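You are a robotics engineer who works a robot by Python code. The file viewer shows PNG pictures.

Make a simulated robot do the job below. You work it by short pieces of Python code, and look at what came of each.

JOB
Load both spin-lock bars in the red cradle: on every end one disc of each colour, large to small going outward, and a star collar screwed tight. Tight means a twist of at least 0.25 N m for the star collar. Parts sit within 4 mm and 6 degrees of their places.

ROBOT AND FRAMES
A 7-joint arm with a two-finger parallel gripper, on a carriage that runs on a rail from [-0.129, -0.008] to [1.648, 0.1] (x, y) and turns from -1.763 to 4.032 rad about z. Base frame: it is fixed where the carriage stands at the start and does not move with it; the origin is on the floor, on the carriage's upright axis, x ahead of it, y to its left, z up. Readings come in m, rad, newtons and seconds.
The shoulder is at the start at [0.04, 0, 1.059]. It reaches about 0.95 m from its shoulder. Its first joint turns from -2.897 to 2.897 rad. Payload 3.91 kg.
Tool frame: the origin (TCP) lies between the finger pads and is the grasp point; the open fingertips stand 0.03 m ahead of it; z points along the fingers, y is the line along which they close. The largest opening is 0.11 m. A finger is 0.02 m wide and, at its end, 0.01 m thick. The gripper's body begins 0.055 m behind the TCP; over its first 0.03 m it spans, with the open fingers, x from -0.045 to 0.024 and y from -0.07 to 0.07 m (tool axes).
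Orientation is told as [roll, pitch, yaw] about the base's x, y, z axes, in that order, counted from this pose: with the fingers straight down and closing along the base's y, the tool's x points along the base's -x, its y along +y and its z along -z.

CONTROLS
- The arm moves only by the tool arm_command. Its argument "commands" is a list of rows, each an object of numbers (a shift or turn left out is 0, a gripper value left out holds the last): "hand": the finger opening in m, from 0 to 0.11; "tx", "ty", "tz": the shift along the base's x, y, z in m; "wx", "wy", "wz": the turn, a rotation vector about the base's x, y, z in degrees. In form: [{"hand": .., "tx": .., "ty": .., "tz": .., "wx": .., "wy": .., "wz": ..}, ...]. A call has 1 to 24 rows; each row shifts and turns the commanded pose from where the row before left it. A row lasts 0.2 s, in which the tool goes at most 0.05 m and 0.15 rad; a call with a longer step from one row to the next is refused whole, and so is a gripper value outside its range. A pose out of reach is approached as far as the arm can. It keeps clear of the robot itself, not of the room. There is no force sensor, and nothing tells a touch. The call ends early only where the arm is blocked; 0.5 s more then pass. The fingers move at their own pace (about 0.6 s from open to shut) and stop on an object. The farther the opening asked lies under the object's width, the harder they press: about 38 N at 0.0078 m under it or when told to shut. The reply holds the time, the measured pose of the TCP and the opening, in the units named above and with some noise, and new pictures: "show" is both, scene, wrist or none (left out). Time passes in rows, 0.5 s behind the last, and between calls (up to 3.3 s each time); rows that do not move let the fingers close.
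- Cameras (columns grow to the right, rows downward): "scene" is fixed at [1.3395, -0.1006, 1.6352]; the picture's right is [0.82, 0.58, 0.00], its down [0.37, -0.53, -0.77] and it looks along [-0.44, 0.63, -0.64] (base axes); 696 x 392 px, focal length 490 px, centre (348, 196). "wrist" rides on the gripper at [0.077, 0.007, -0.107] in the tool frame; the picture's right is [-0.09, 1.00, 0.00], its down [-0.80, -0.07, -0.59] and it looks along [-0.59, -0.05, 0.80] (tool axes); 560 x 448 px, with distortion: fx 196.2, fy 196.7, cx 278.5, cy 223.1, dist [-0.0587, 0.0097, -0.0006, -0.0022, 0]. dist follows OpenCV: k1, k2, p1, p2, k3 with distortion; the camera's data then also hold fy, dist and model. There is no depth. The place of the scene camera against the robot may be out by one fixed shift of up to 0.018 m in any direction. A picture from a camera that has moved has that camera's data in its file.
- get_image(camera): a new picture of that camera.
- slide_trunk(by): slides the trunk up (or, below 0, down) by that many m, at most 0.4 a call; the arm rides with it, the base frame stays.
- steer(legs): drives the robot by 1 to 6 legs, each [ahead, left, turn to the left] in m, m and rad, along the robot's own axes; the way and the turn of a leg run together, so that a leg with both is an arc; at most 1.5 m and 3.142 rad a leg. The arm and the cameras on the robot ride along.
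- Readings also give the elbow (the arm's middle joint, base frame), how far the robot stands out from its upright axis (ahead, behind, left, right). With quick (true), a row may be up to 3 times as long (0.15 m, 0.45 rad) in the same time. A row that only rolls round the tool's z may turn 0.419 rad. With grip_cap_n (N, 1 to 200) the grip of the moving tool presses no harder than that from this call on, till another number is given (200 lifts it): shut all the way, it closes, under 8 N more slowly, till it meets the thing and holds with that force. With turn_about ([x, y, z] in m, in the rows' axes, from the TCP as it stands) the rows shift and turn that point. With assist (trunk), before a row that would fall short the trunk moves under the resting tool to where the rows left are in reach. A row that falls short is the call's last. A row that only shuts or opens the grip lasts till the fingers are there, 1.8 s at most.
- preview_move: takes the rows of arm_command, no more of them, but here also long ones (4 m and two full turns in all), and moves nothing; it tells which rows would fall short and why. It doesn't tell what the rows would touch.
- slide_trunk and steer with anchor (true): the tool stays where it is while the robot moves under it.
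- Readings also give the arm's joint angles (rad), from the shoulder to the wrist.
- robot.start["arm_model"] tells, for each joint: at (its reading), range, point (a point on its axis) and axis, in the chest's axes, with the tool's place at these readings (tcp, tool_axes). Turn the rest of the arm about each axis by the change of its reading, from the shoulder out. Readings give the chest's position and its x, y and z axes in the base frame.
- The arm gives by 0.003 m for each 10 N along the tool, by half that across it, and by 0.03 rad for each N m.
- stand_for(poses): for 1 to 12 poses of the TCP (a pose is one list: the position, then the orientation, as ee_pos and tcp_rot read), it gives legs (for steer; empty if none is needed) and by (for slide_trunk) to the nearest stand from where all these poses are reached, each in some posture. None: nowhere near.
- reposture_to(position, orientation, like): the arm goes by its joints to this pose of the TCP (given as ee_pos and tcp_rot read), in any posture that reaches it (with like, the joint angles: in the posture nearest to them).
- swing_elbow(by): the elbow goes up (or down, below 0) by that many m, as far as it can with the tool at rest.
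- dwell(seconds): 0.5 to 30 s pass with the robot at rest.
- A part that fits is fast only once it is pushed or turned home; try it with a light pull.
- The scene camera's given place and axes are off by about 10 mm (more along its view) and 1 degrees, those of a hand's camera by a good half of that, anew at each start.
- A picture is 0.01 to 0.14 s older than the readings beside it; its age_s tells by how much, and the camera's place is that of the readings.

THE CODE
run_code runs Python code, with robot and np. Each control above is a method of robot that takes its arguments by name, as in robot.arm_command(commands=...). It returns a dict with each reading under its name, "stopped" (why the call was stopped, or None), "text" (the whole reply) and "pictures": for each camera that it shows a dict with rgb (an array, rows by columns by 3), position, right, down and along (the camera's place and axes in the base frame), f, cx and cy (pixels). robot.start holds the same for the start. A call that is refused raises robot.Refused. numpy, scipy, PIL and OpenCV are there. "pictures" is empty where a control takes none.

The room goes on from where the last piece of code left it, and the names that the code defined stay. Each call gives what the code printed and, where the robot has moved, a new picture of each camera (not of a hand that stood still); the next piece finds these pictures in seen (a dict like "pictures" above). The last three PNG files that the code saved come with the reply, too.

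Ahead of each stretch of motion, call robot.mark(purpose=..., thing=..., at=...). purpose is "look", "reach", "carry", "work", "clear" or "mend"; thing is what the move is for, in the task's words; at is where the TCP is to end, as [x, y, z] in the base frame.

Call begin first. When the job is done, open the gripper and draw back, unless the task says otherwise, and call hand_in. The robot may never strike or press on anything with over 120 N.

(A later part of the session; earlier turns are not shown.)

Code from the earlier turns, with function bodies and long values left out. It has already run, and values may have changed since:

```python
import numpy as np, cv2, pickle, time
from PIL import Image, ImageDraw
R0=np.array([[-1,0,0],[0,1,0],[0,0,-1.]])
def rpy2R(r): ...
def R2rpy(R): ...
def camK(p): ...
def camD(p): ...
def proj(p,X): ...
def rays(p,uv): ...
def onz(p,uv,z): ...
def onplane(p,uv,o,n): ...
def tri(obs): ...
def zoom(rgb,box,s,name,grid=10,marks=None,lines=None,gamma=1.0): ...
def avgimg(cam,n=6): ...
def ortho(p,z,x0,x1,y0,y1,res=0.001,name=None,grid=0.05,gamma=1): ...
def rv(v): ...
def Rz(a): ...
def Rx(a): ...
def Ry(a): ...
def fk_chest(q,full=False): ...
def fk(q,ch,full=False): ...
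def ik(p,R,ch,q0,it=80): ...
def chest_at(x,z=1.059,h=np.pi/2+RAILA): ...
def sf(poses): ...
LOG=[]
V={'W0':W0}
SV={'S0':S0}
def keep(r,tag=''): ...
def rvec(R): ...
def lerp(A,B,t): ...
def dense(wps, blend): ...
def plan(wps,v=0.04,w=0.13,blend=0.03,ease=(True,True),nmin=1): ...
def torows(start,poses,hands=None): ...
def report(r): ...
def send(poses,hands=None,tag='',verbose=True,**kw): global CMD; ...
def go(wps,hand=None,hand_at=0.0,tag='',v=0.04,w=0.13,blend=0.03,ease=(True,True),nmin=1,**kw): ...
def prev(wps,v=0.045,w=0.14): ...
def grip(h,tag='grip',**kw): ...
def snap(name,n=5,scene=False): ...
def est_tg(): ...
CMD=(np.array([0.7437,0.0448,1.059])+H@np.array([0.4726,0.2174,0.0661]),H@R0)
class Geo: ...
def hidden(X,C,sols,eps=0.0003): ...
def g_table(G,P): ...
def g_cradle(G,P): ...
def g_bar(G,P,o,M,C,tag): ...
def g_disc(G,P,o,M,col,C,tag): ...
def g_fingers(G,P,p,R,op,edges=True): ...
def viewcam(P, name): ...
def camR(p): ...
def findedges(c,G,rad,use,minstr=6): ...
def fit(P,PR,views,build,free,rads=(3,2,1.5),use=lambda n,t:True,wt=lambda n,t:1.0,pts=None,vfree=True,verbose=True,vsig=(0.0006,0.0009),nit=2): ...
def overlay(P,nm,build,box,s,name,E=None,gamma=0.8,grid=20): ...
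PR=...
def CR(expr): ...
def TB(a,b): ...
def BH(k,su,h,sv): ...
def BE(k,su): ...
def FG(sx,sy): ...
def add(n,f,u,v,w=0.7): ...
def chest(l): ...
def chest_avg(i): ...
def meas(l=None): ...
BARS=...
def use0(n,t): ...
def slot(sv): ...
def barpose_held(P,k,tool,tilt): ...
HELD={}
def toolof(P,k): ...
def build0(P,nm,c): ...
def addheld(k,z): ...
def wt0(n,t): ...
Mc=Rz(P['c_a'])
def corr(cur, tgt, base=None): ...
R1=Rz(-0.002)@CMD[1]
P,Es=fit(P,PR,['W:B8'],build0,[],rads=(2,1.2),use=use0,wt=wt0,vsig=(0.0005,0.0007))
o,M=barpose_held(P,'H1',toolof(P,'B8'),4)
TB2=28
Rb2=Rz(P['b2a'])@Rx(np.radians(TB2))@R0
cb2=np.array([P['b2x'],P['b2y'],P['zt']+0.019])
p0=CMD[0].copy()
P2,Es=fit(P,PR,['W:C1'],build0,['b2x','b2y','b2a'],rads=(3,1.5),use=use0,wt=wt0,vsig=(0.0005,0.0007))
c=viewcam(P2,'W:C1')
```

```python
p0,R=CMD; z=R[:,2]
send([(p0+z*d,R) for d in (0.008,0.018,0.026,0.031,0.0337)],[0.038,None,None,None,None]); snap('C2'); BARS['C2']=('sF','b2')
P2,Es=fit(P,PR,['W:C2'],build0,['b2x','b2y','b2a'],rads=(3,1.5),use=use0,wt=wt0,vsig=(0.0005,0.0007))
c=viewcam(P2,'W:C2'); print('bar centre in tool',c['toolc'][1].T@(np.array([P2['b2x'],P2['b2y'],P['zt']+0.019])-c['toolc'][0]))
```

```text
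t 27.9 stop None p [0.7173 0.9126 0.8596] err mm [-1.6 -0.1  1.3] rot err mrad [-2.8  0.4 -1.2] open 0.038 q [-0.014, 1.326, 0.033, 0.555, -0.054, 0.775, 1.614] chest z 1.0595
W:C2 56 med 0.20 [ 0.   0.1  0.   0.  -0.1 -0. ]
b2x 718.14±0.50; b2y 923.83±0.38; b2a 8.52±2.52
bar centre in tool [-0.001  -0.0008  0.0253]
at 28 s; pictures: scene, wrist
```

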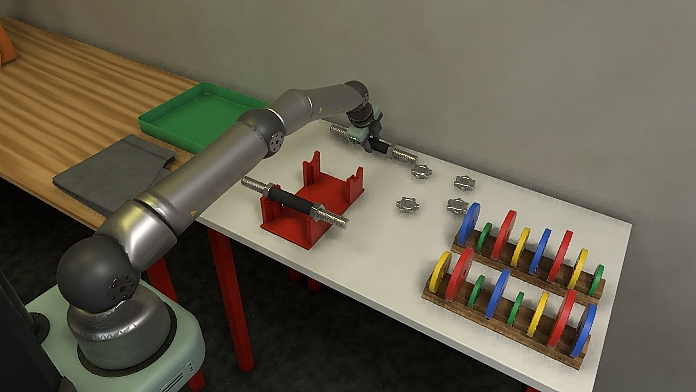

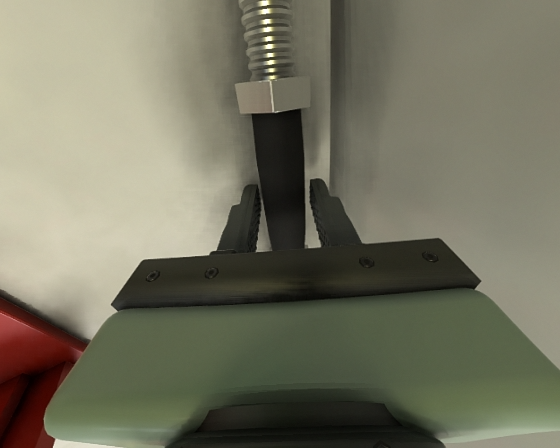

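```python
p0,R=CMD
send([(p0+R[:,2]*0.0012+[0,0,-0.0005],R)]*2,[0.0,0.0]); snap('C3')
assert LOG[-1]['opening']>0.029
Rp=Rz(P['c_a'])@Rx(np.radians(TB2))@R0; tp=slot(1)-Rp[:,2]*0.0243
robot.mark(purpose='carry',thing='far spin-lock bar to the back seat of the red cradle',at=[float(x) for x in tp])
g=CMD[0].copy()
go([(g+[0,-0.012,0.03],R),(np.array([g[0]+0.008,g[1]-0.07,0.985]),R),(np.array([tp[0]+0.001,tp[1],0.985]),Rp),(tp+[0,0,0.025],Rp)],v=[0.015,0.03,0.032,0.014],blend=[0.015,0.05,0.025]); snap('C4',scene=True)
fr=addheld('H2',0.0243); HELD['C4']=('H2',TB2); BARS['C4']=('sF',)
P,Es=fit(P,PR,['W:C4'],build0,fr,rads=(4,2,1.2),use=use0,wt=wt0,vsig=(0.0005,0.0007))
o,M=barpose_held(P,'H2',toolof(P,'C4'),TB2); print('bar rel slot',Mc.T@(o-slot(1)),rvec(Mc.T@M))
overlay(P,'W:C4',build0,(0,0,400,290),3.6,'a.png'); overlay(P,'S:C4',build0,(235,110,415,260),8,'b.png')
```

```text
t 28.4 stop None p [0.7186 0.9143 0.8598] err mm [-0.3  1.1  3.1] rot err mrad [-2.3  1.6 -3.7] open 0.0306 q [-0.012, 1.335, 0.033, 0.536, -0.054, 0.784, 1.614] chest z 1.0586
t 31.9 stop None p [0.7417 0.6854 0.9494] err mm [ 0.2  0.5 -0.4] rot err mrad [-2.5 -0.9 -0.4] open 0.0306 q [0.098, 0.543, 0.098, 1.836, -0.059, 0.279, 1.546] chest z 1.0576
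W:C4 156 med 0.20 [ 0.2  0.1  0.1  0.2 -0.2  0.1]
H20 0.63±0.16; H21 -0.48±0.11; H22 25.56±0.88; H2r0 -45.07±12.14; H2r1 9.06±8.55; H2r2 10.60±3.28
bar rel slot [-0.0002  0.0006  0.0233] [ 0.0427  0.012  -0.0054]
at 32 s; pictures: scene, wrist, a.png, b.png
```

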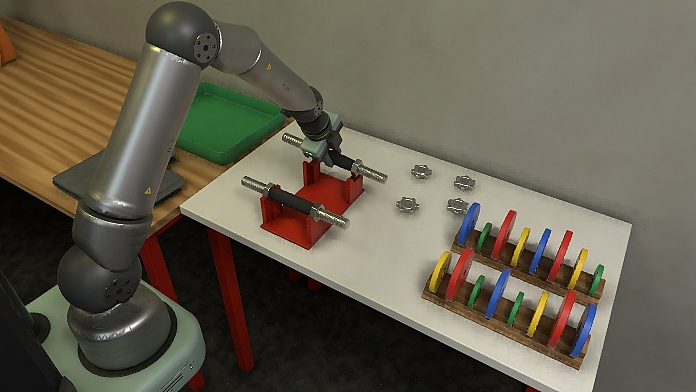

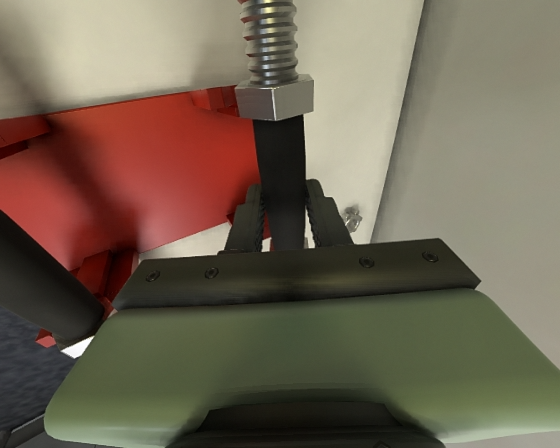

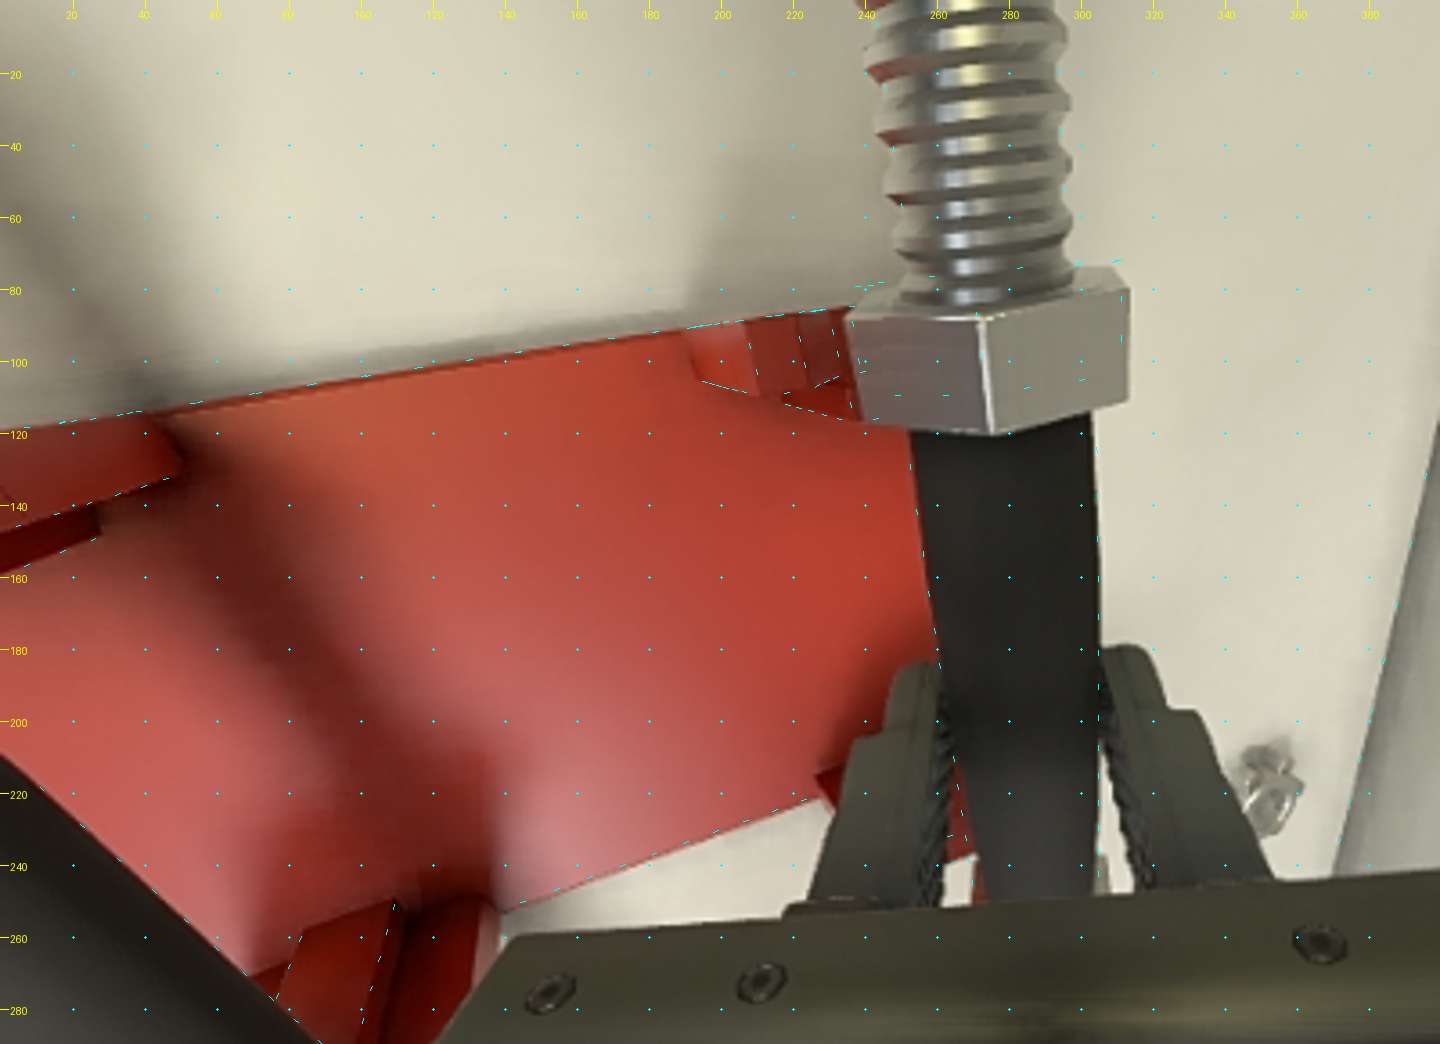

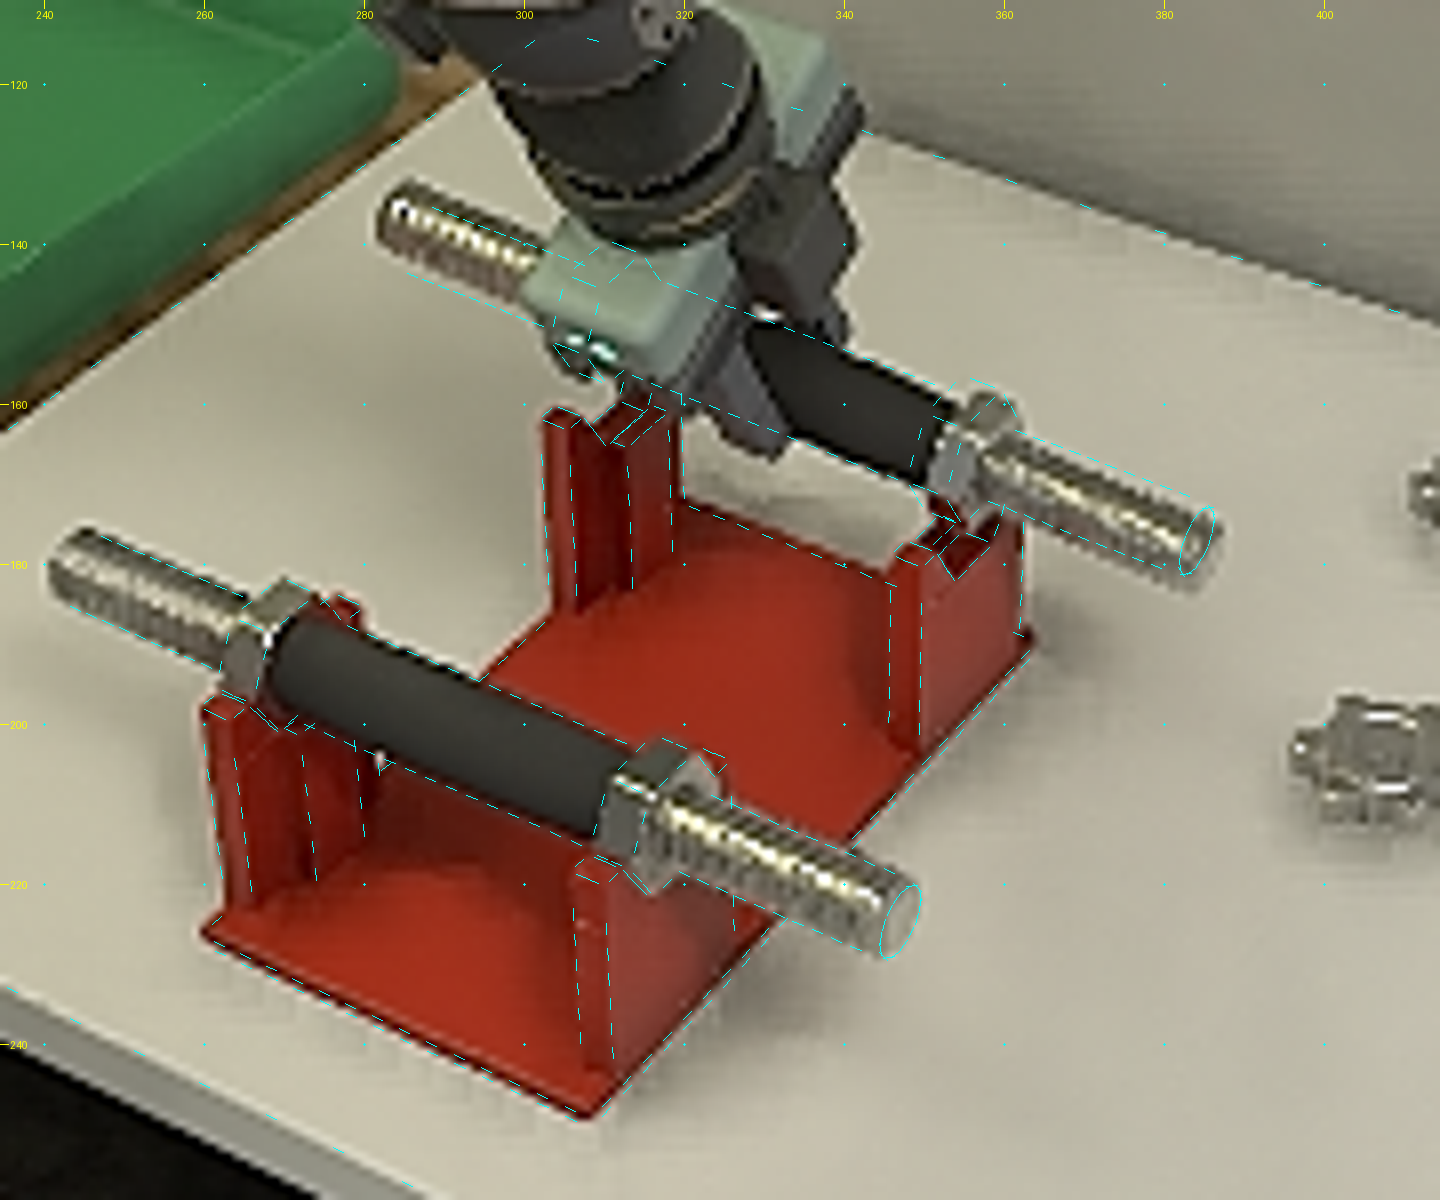

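```python
P.update(H20=-0.004,H21=0,H22=0.025,H2r0=0,H2r1=0,H2r2=0)
SV['C4']['masks']=[(270,90,345,168)]
P,Es=fit(P,PR,['W:C4','S:C4'],build0,fr,rads=(4,2,1.2),use=use0,wt=wt0,vsig=(0.0005,0.0007))
o,M=barpose_held(P,'H2',toolof(P,'C4'),TB2); print('bar rel slot',Mc.T@(o-slot(1)),rvec(Mc.T@M))
overlay(P,'W:C4',build0,(180,0,380,260),5,'a.png'); overlay(P,'S:C4',build0,(265,115,405,210),10,'b.png')
ims=[zoom(V[k]['rgb'],(220,0,340,260),3.5,None,grid=20) for k in ('C2','C3','C4')]
im=Image.new('RGB',(sum(i.width for i in ims),ims[0].height)); [im.paste(i,(k*i.width,0)) for k,i in enumerate(ims)]; im.save('c.png')
```

```text
W:C4 166 med 0.22 [ 0.2  0.1  0.1  0.1 -0.2  0.1]
S:C4 414 med 0.21 
H20 -1.35±0.19; H21 -0.08±0.10; H22 26.49±0.54; H2r0 -25.95±10.95; H2r1 104.81±7.18; H2r2 3.53±2.80
bar rel slot [0.0018 0.0014 0.0227] [0.0235 0.0933 0.0457]
at 32 s; pictures: a.png, b.png, c.png
```

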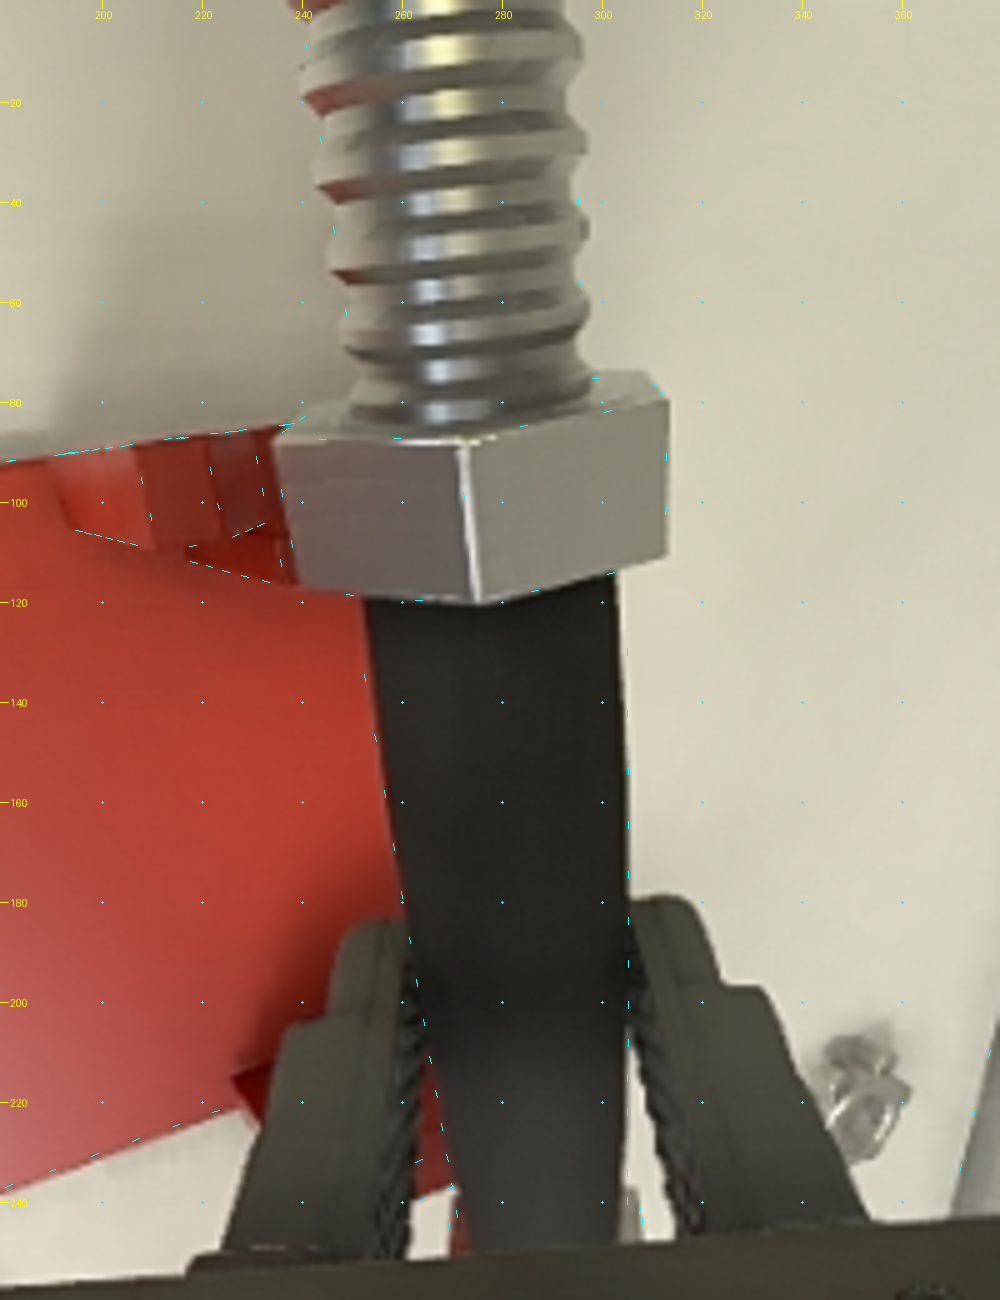

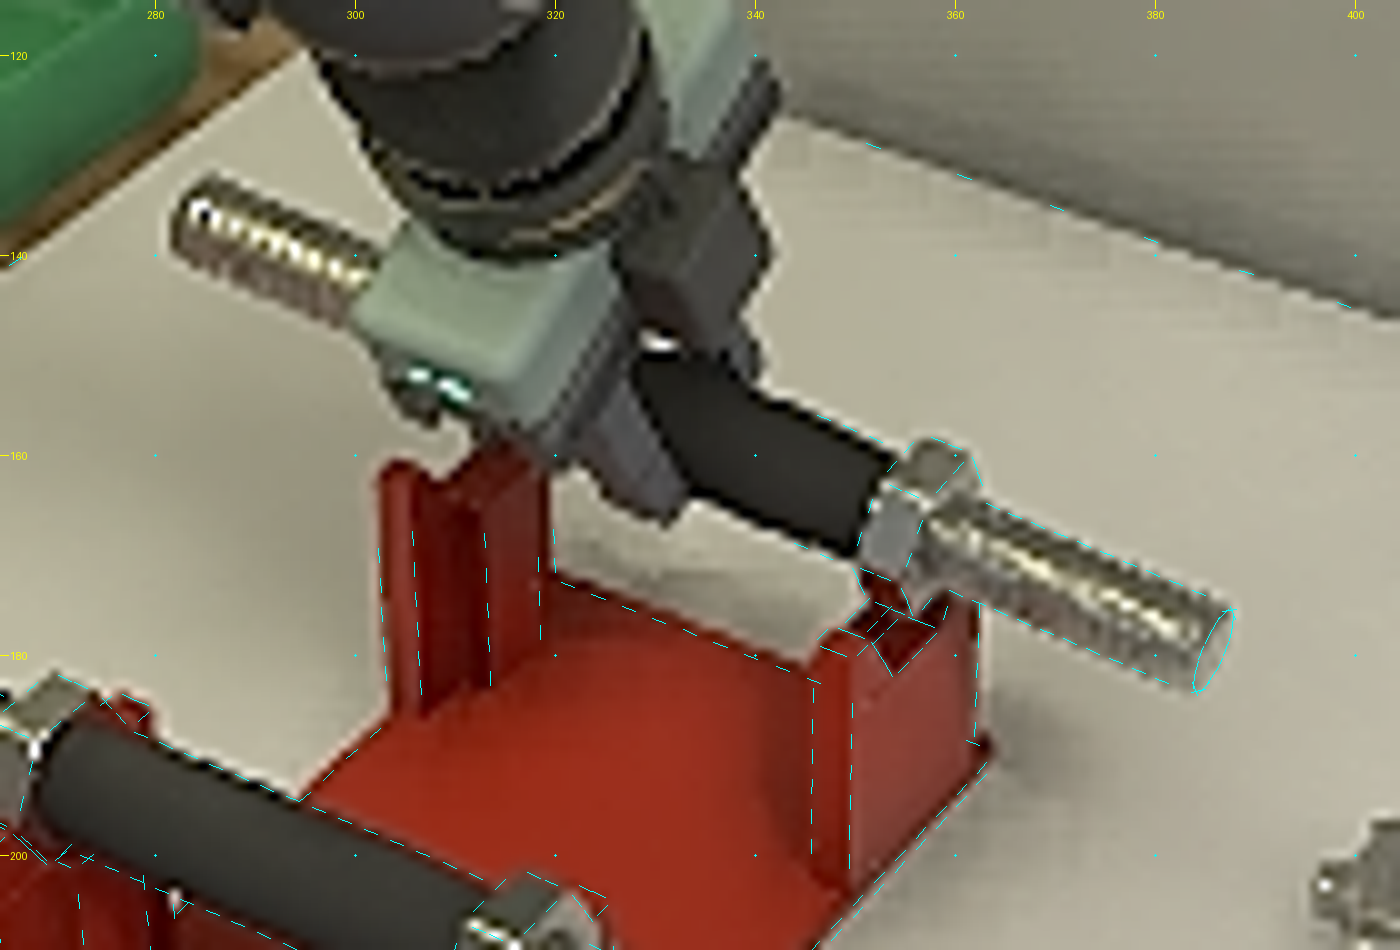

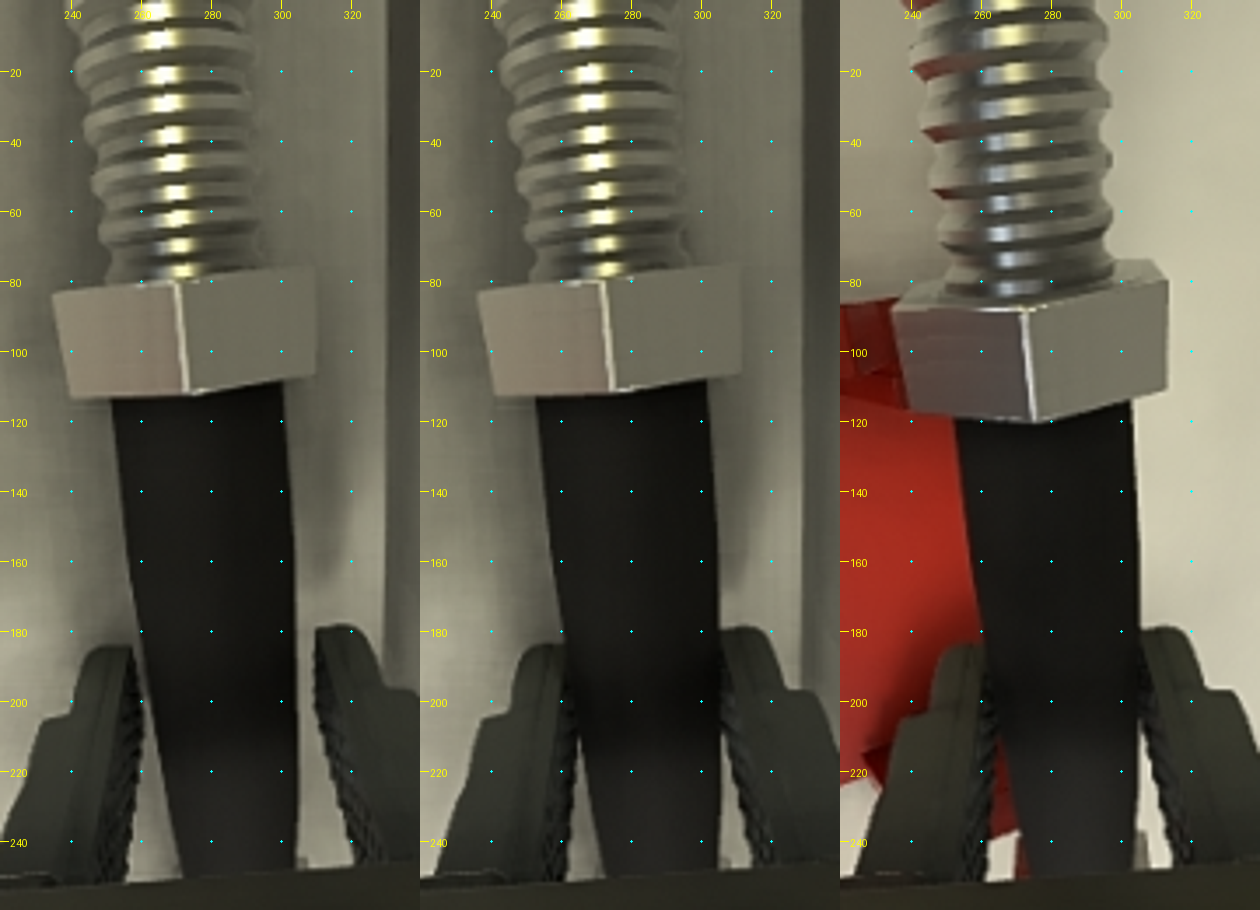

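```python
T=corr((o,M),(slot(1)+[0,0,0.009],Mc@Rx(0.01)))
go([T],v=0.005,w=0.035); snap('C5',scene=True); HELD['C5']=('H3',TB2); BARS['C5']=('sF',)
fr=addheld('H3',0.026)
for k in fr: P[k]=P[k.replace('H3','H2')]; PR[k]=(P[k],PR[k][1])
SV['C5']['masks']=[(295,90,345,172)]
P,Es=fit(P,PR,['W:C5','S:C5'],build0,fr,rads=(4,2,1.2),use=use0,wt=wt0,vsig=(0.0005,0.0007))
o,M=barpose_held(P,'H3',toolof(P,'C5'),TB2); print('bar rel slot',Mc.T@(o-slot(1)),rvec(Mc.T@M))
overlay(P,'W:C5',build0,(130,0,380,260),5,'a.png'); overlay(P,'S:C5',build0,(265,115,405,210),10,'b.png')
```

```text
t 33.7 stop None p [0.7372 0.6842 0.9362] err mm [0.2 0.5 0.3] rot err mrad [ 0.4  3.5 -1.4] open 0.0306 q [-0.122, 0.565, -0.117, 1.843, -0.129, 0.262, 1.7] chest z 1.0576
W:C5 160 med 0.20 [-0.1 -0.6 -0.1 -0.3  0.   0.1]
S:C5 416 med 0.20 
H30 -1.00±0.18; H31 -0.03±0.10; H32 27.50±0.45; H3r0 -26.73±9.23; H3r1 147.24±5.94; H3r2 2.73±2.53
bar rel slot [-0.0007  0.      0.0086] [0.0134 0.0415 0.0197]
at 34 s; pictures: scene, wrist, a.png, b.png
```

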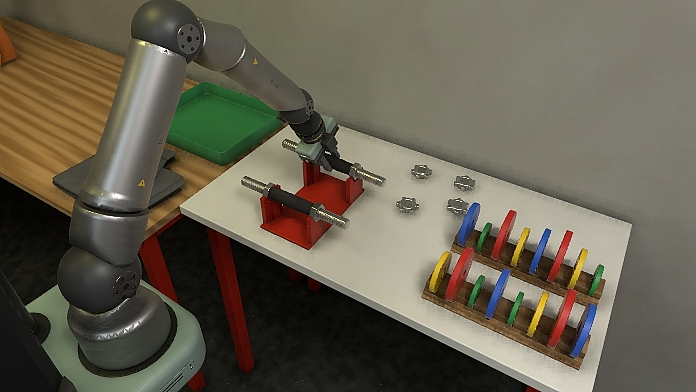

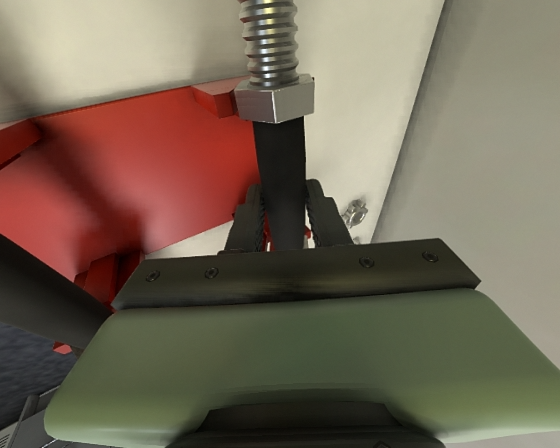

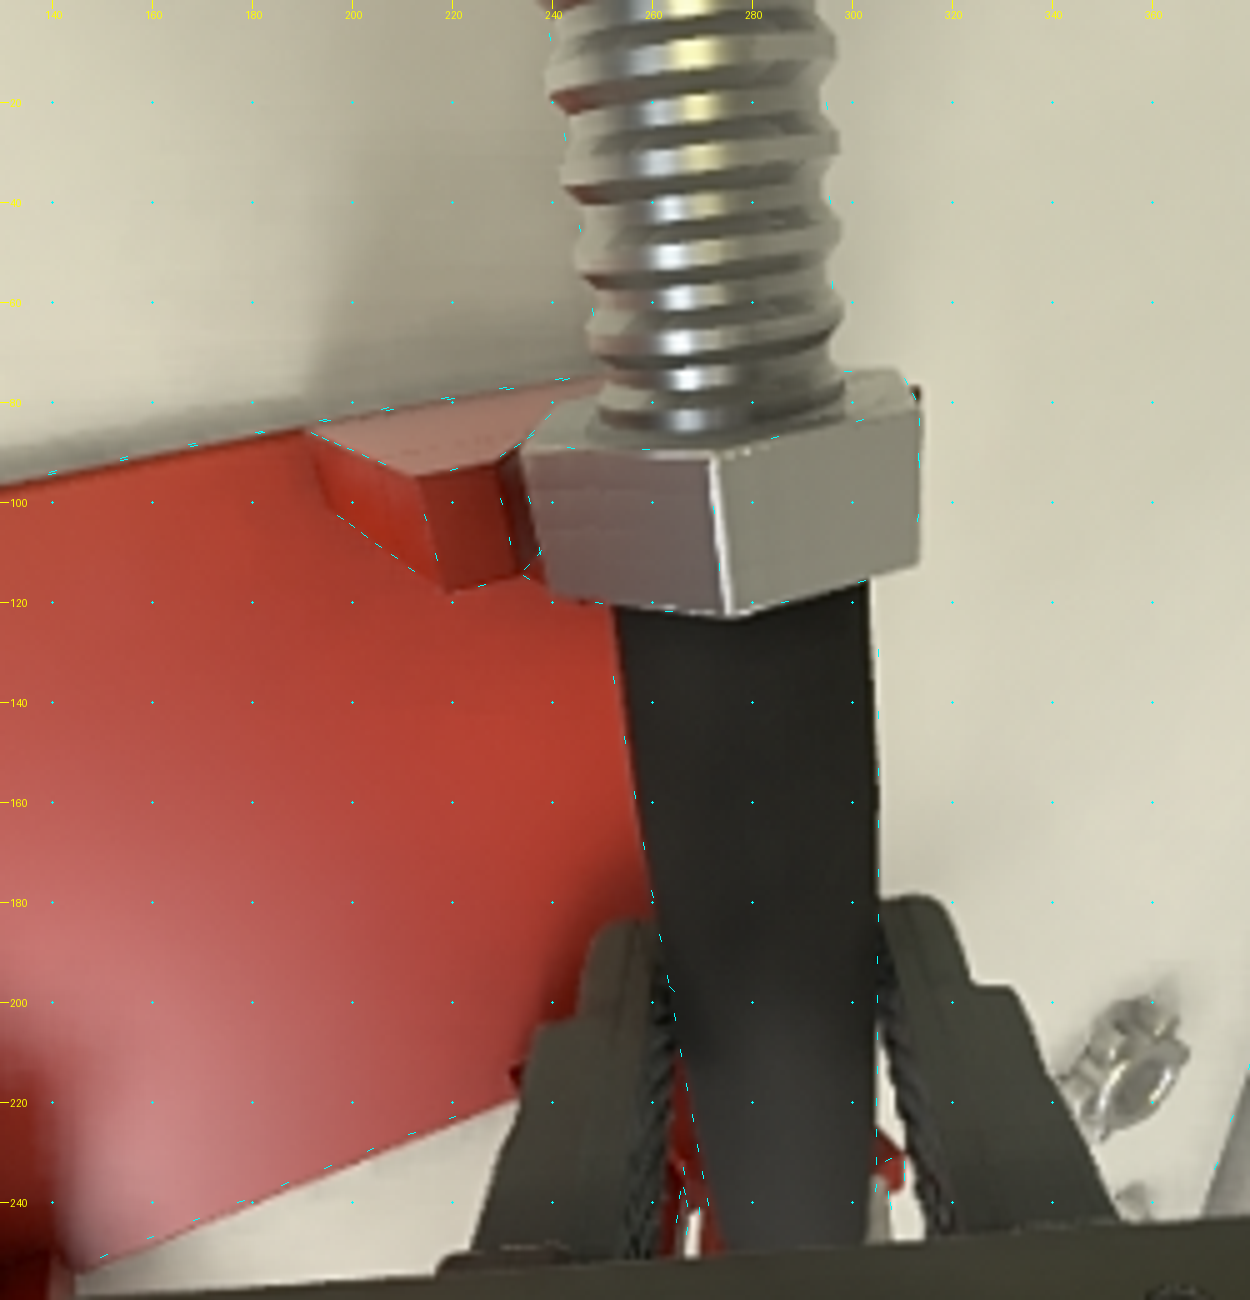

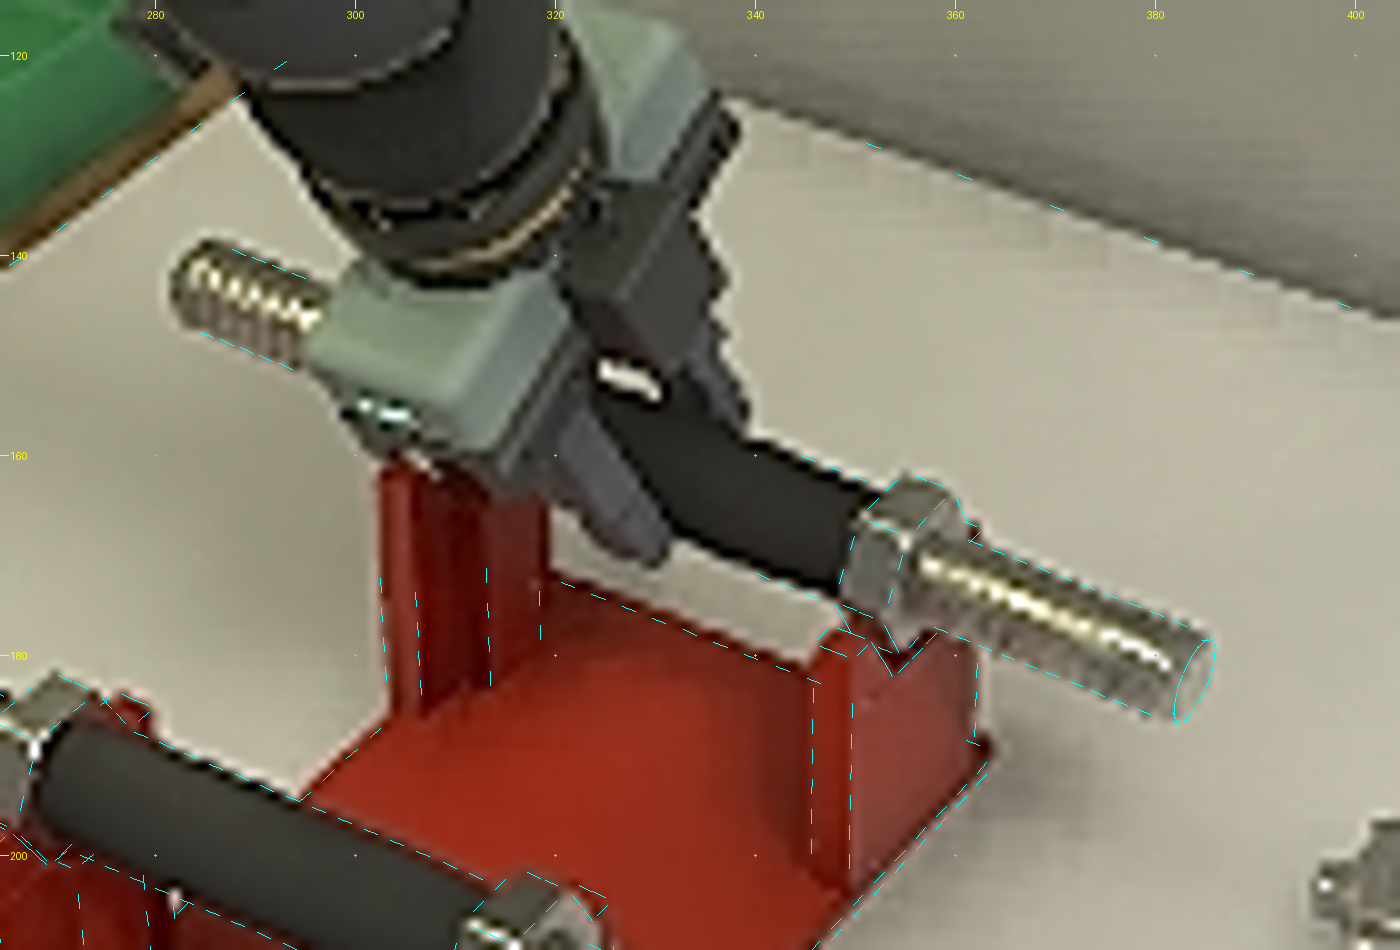

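```python
p0,R=CMD
send([(p0+[0.0013,0,-0.002],R),(p0+[0.0014,0,-0.0052],R),(p0+[0.0012,0,-0.0082],R)]); snap('C6',scene=True); BARS['C6']=('sF','sB')
SV['C6']['masks']=[(295,90,345,176)]
fr=['sB'+k for k in 'uvzapr']; PR2=dict(PR); PR2.update(sBz=(0,0.003),sBp=(0,0.03),sBa=(0,0.02),sBr=(0,0.03))
P2,Es=fit(P,PR2,['W:C6','S:C6'],build0,fr,rads=(4,2,1.2),use=use0,wt=wt0,vsig=(0.0005,0.0007))
overlay(P2,'W:C6',build0,(130,0,380,260),5,'a.png'); overlay(P2,'S:C6',build0,(265,115,405,210),10,'b.png')
```

```text
t 34.8 stop None p [0.7381 0.6842 0.9286] err mm [-0.1  0.5  0.9] rot err mrad [ 0.3 -4.1  0.4] open 0.031 q [-0.131, 0.581, -0.129, 1.845, -0.133, 0.244, 1.703] chest z 1.0576
W:C6 146 med 0.23 [-0.1 -0.3 -0.2 -0.2  0.2 -0.4]
S:C6 397 med 0.22 
sBu 0.01±0.19; sBv -0.06±0.26; sBz 1.08±0.39; sBa 7.25±3.73; sBp 17.99±5.19; sBr 20.29±9.82
at 35 s; pictures: scene, wrist, a.png, b.png
```

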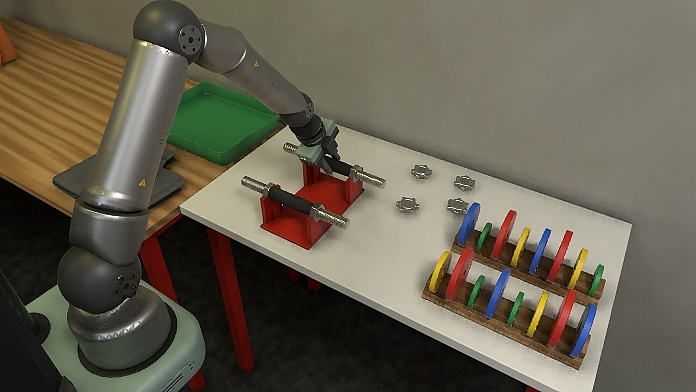

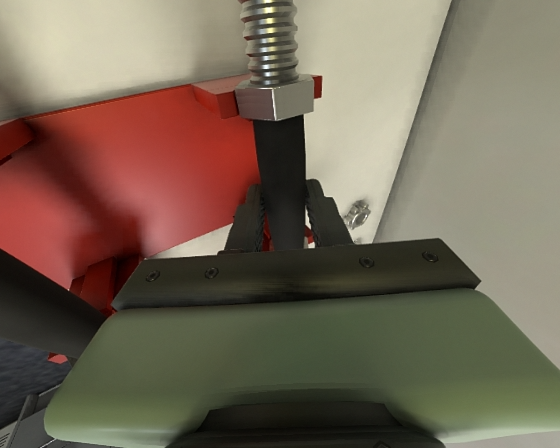

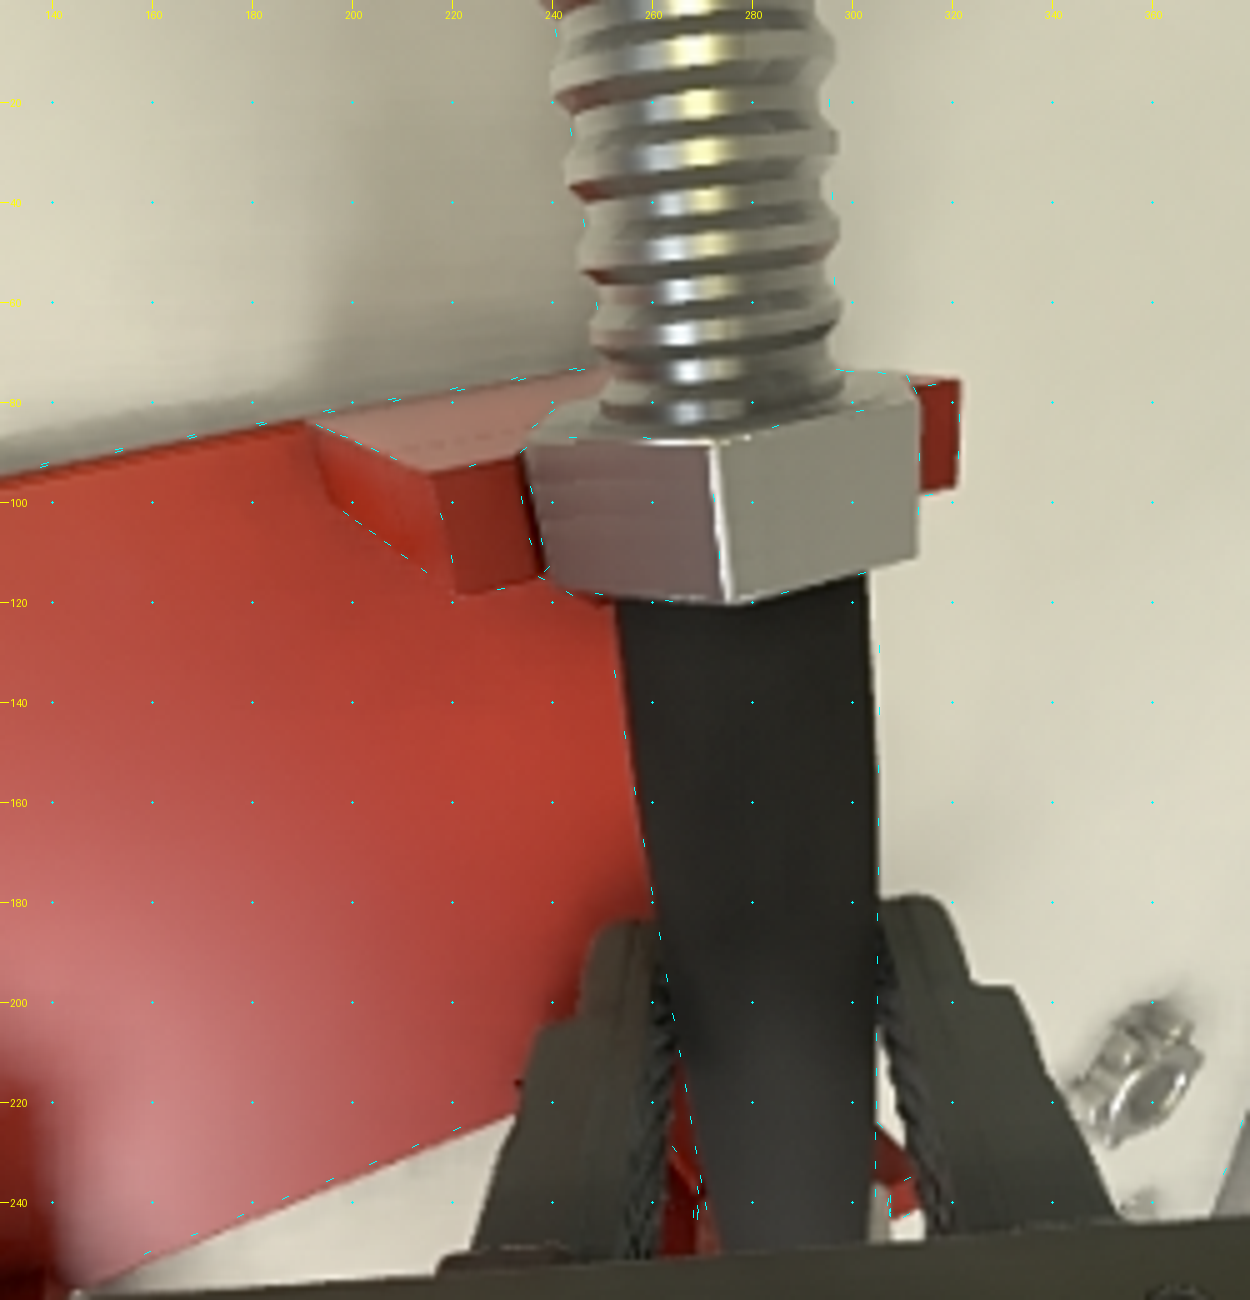

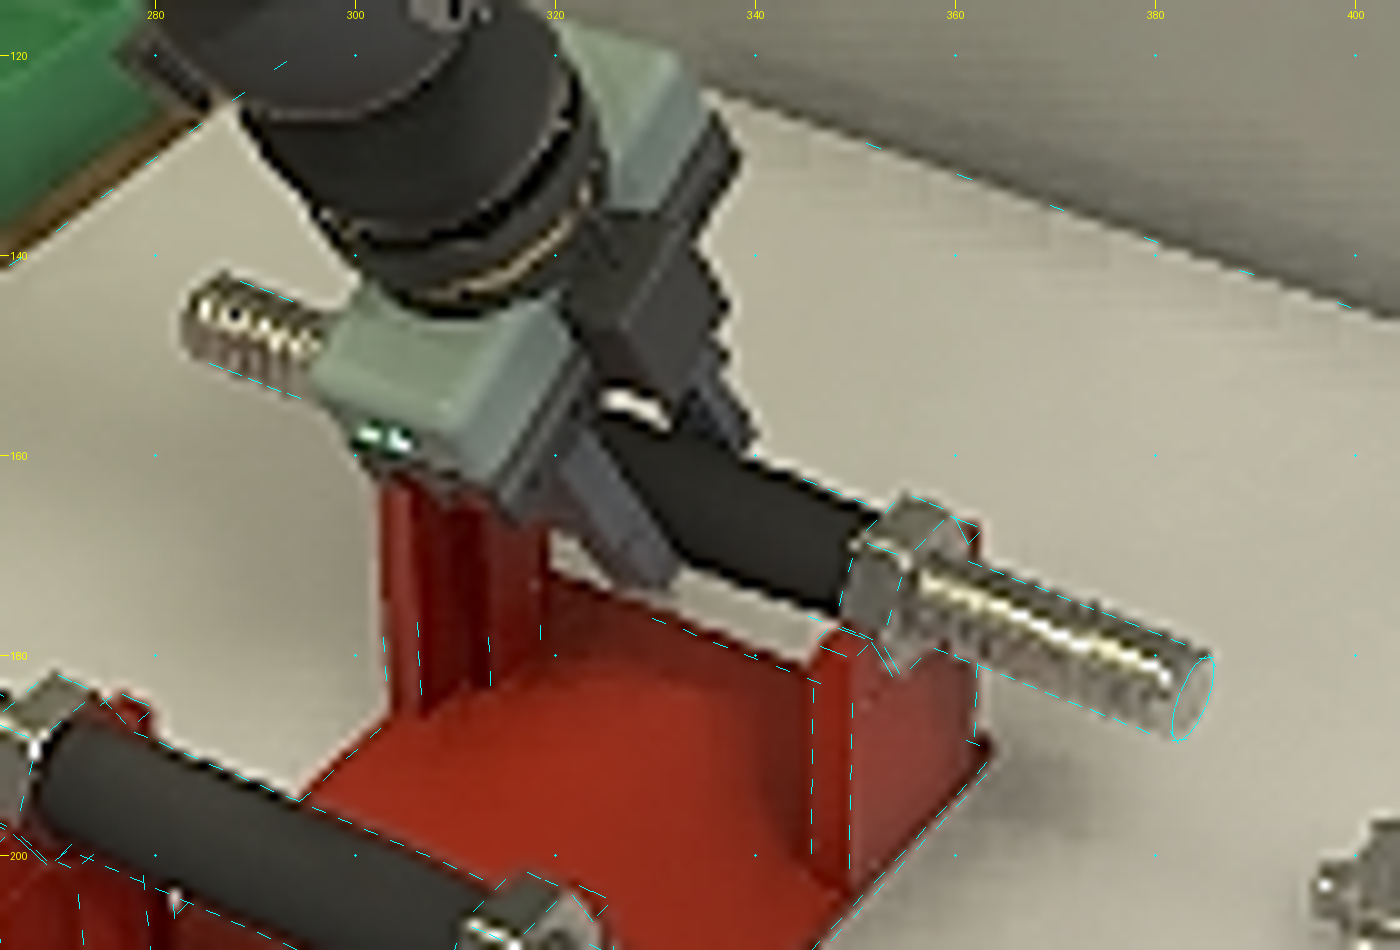

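```python
cs=viewcam(P,'S:S0'); ca=viewcam(P,'W:A1'); Mt=Rz(P['t_a']); Ot=np.array([P['c_x'],P['c_y'],P['zt']])
SC={'F':[(440,271.5),(459.5,274.5),(476,291.5),(497.5,293),(515,308.5),(537,314),(560.5,319),(583,330)],'K':[(468.5,224),(483.5,236.5),(503.5,234.5),(519.5,247),(539.5,250.5),(559.5,256),(577,269),(595.5,280)]}
COL={'F':'yrgbgyrb','K':'bgrybryg'}
for k,i,uv in [('F',3,(467,119.5)),('F',4,(452,141.5)),('F',5,(449.5,163.5)),('F',6,(450.5,185)),('K',4,(549,128.5)),('K',5,(541.5,152.5)),('K',6,(521,170)),('K',7,(506,185.5))]:
    X,e=tri([(cs,SC[k][i]),(ca,uv)]); print(k,i,COL[k][i],Mt.T@(X-Ot),e)
print(Mt.T@(onz(cs,[(420.5,296.5),(578.5,370),(450,249.5),(596.5,304)],P['zt'])-Ot).T)
zoom(V['A1']['rgb'],(400,0,560,225),6,'a.png',grid=10)
```

```text
F 3 b [ 0.489  -0.0593  0.0469] [array([-0.1,  0.2]), array([0.4, 0. ])]
F 4 g [ 0.53   -0.0644  0.0325] [array([ 0.1, -0.2]), array([-0.3, -0. ])]
F 5 y [ 0.5707 -0.064   0.043 ] [array([ 0.1, -0.1]), array([-0.2, -0. ])]
F 6 r [ 0.6115 -0.062   0.0578] [array([ 0.5, -1.2]), array([-1.4, -0.2])]
K 4 b [0.5298 0.1054 0.0474] [array([-0. ,  0.1]), array([ 0.1, -0. ])]
K 5 r [0.5705 0.1022 0.0584] [array([ 0. , -0.7]), array([-1.3,  0.2])]
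K 6 y [0.6118 0.1005 0.0431] [array([ 0.1, -0.8]), array([-1.1,  0.1])]
K 7 g [0.6527 0.0989 0.0335] [array([ 0.1, -0.4]), array([-0.5, -0. ])]
[[ 0.3494  0.6713  0.3495  0.6712]
 [-0.1125 -0.1123  0.0495  0.066 ]
 [ 0.      0.      0.      0.    ]]
at 35 s; pictures: a.png
```

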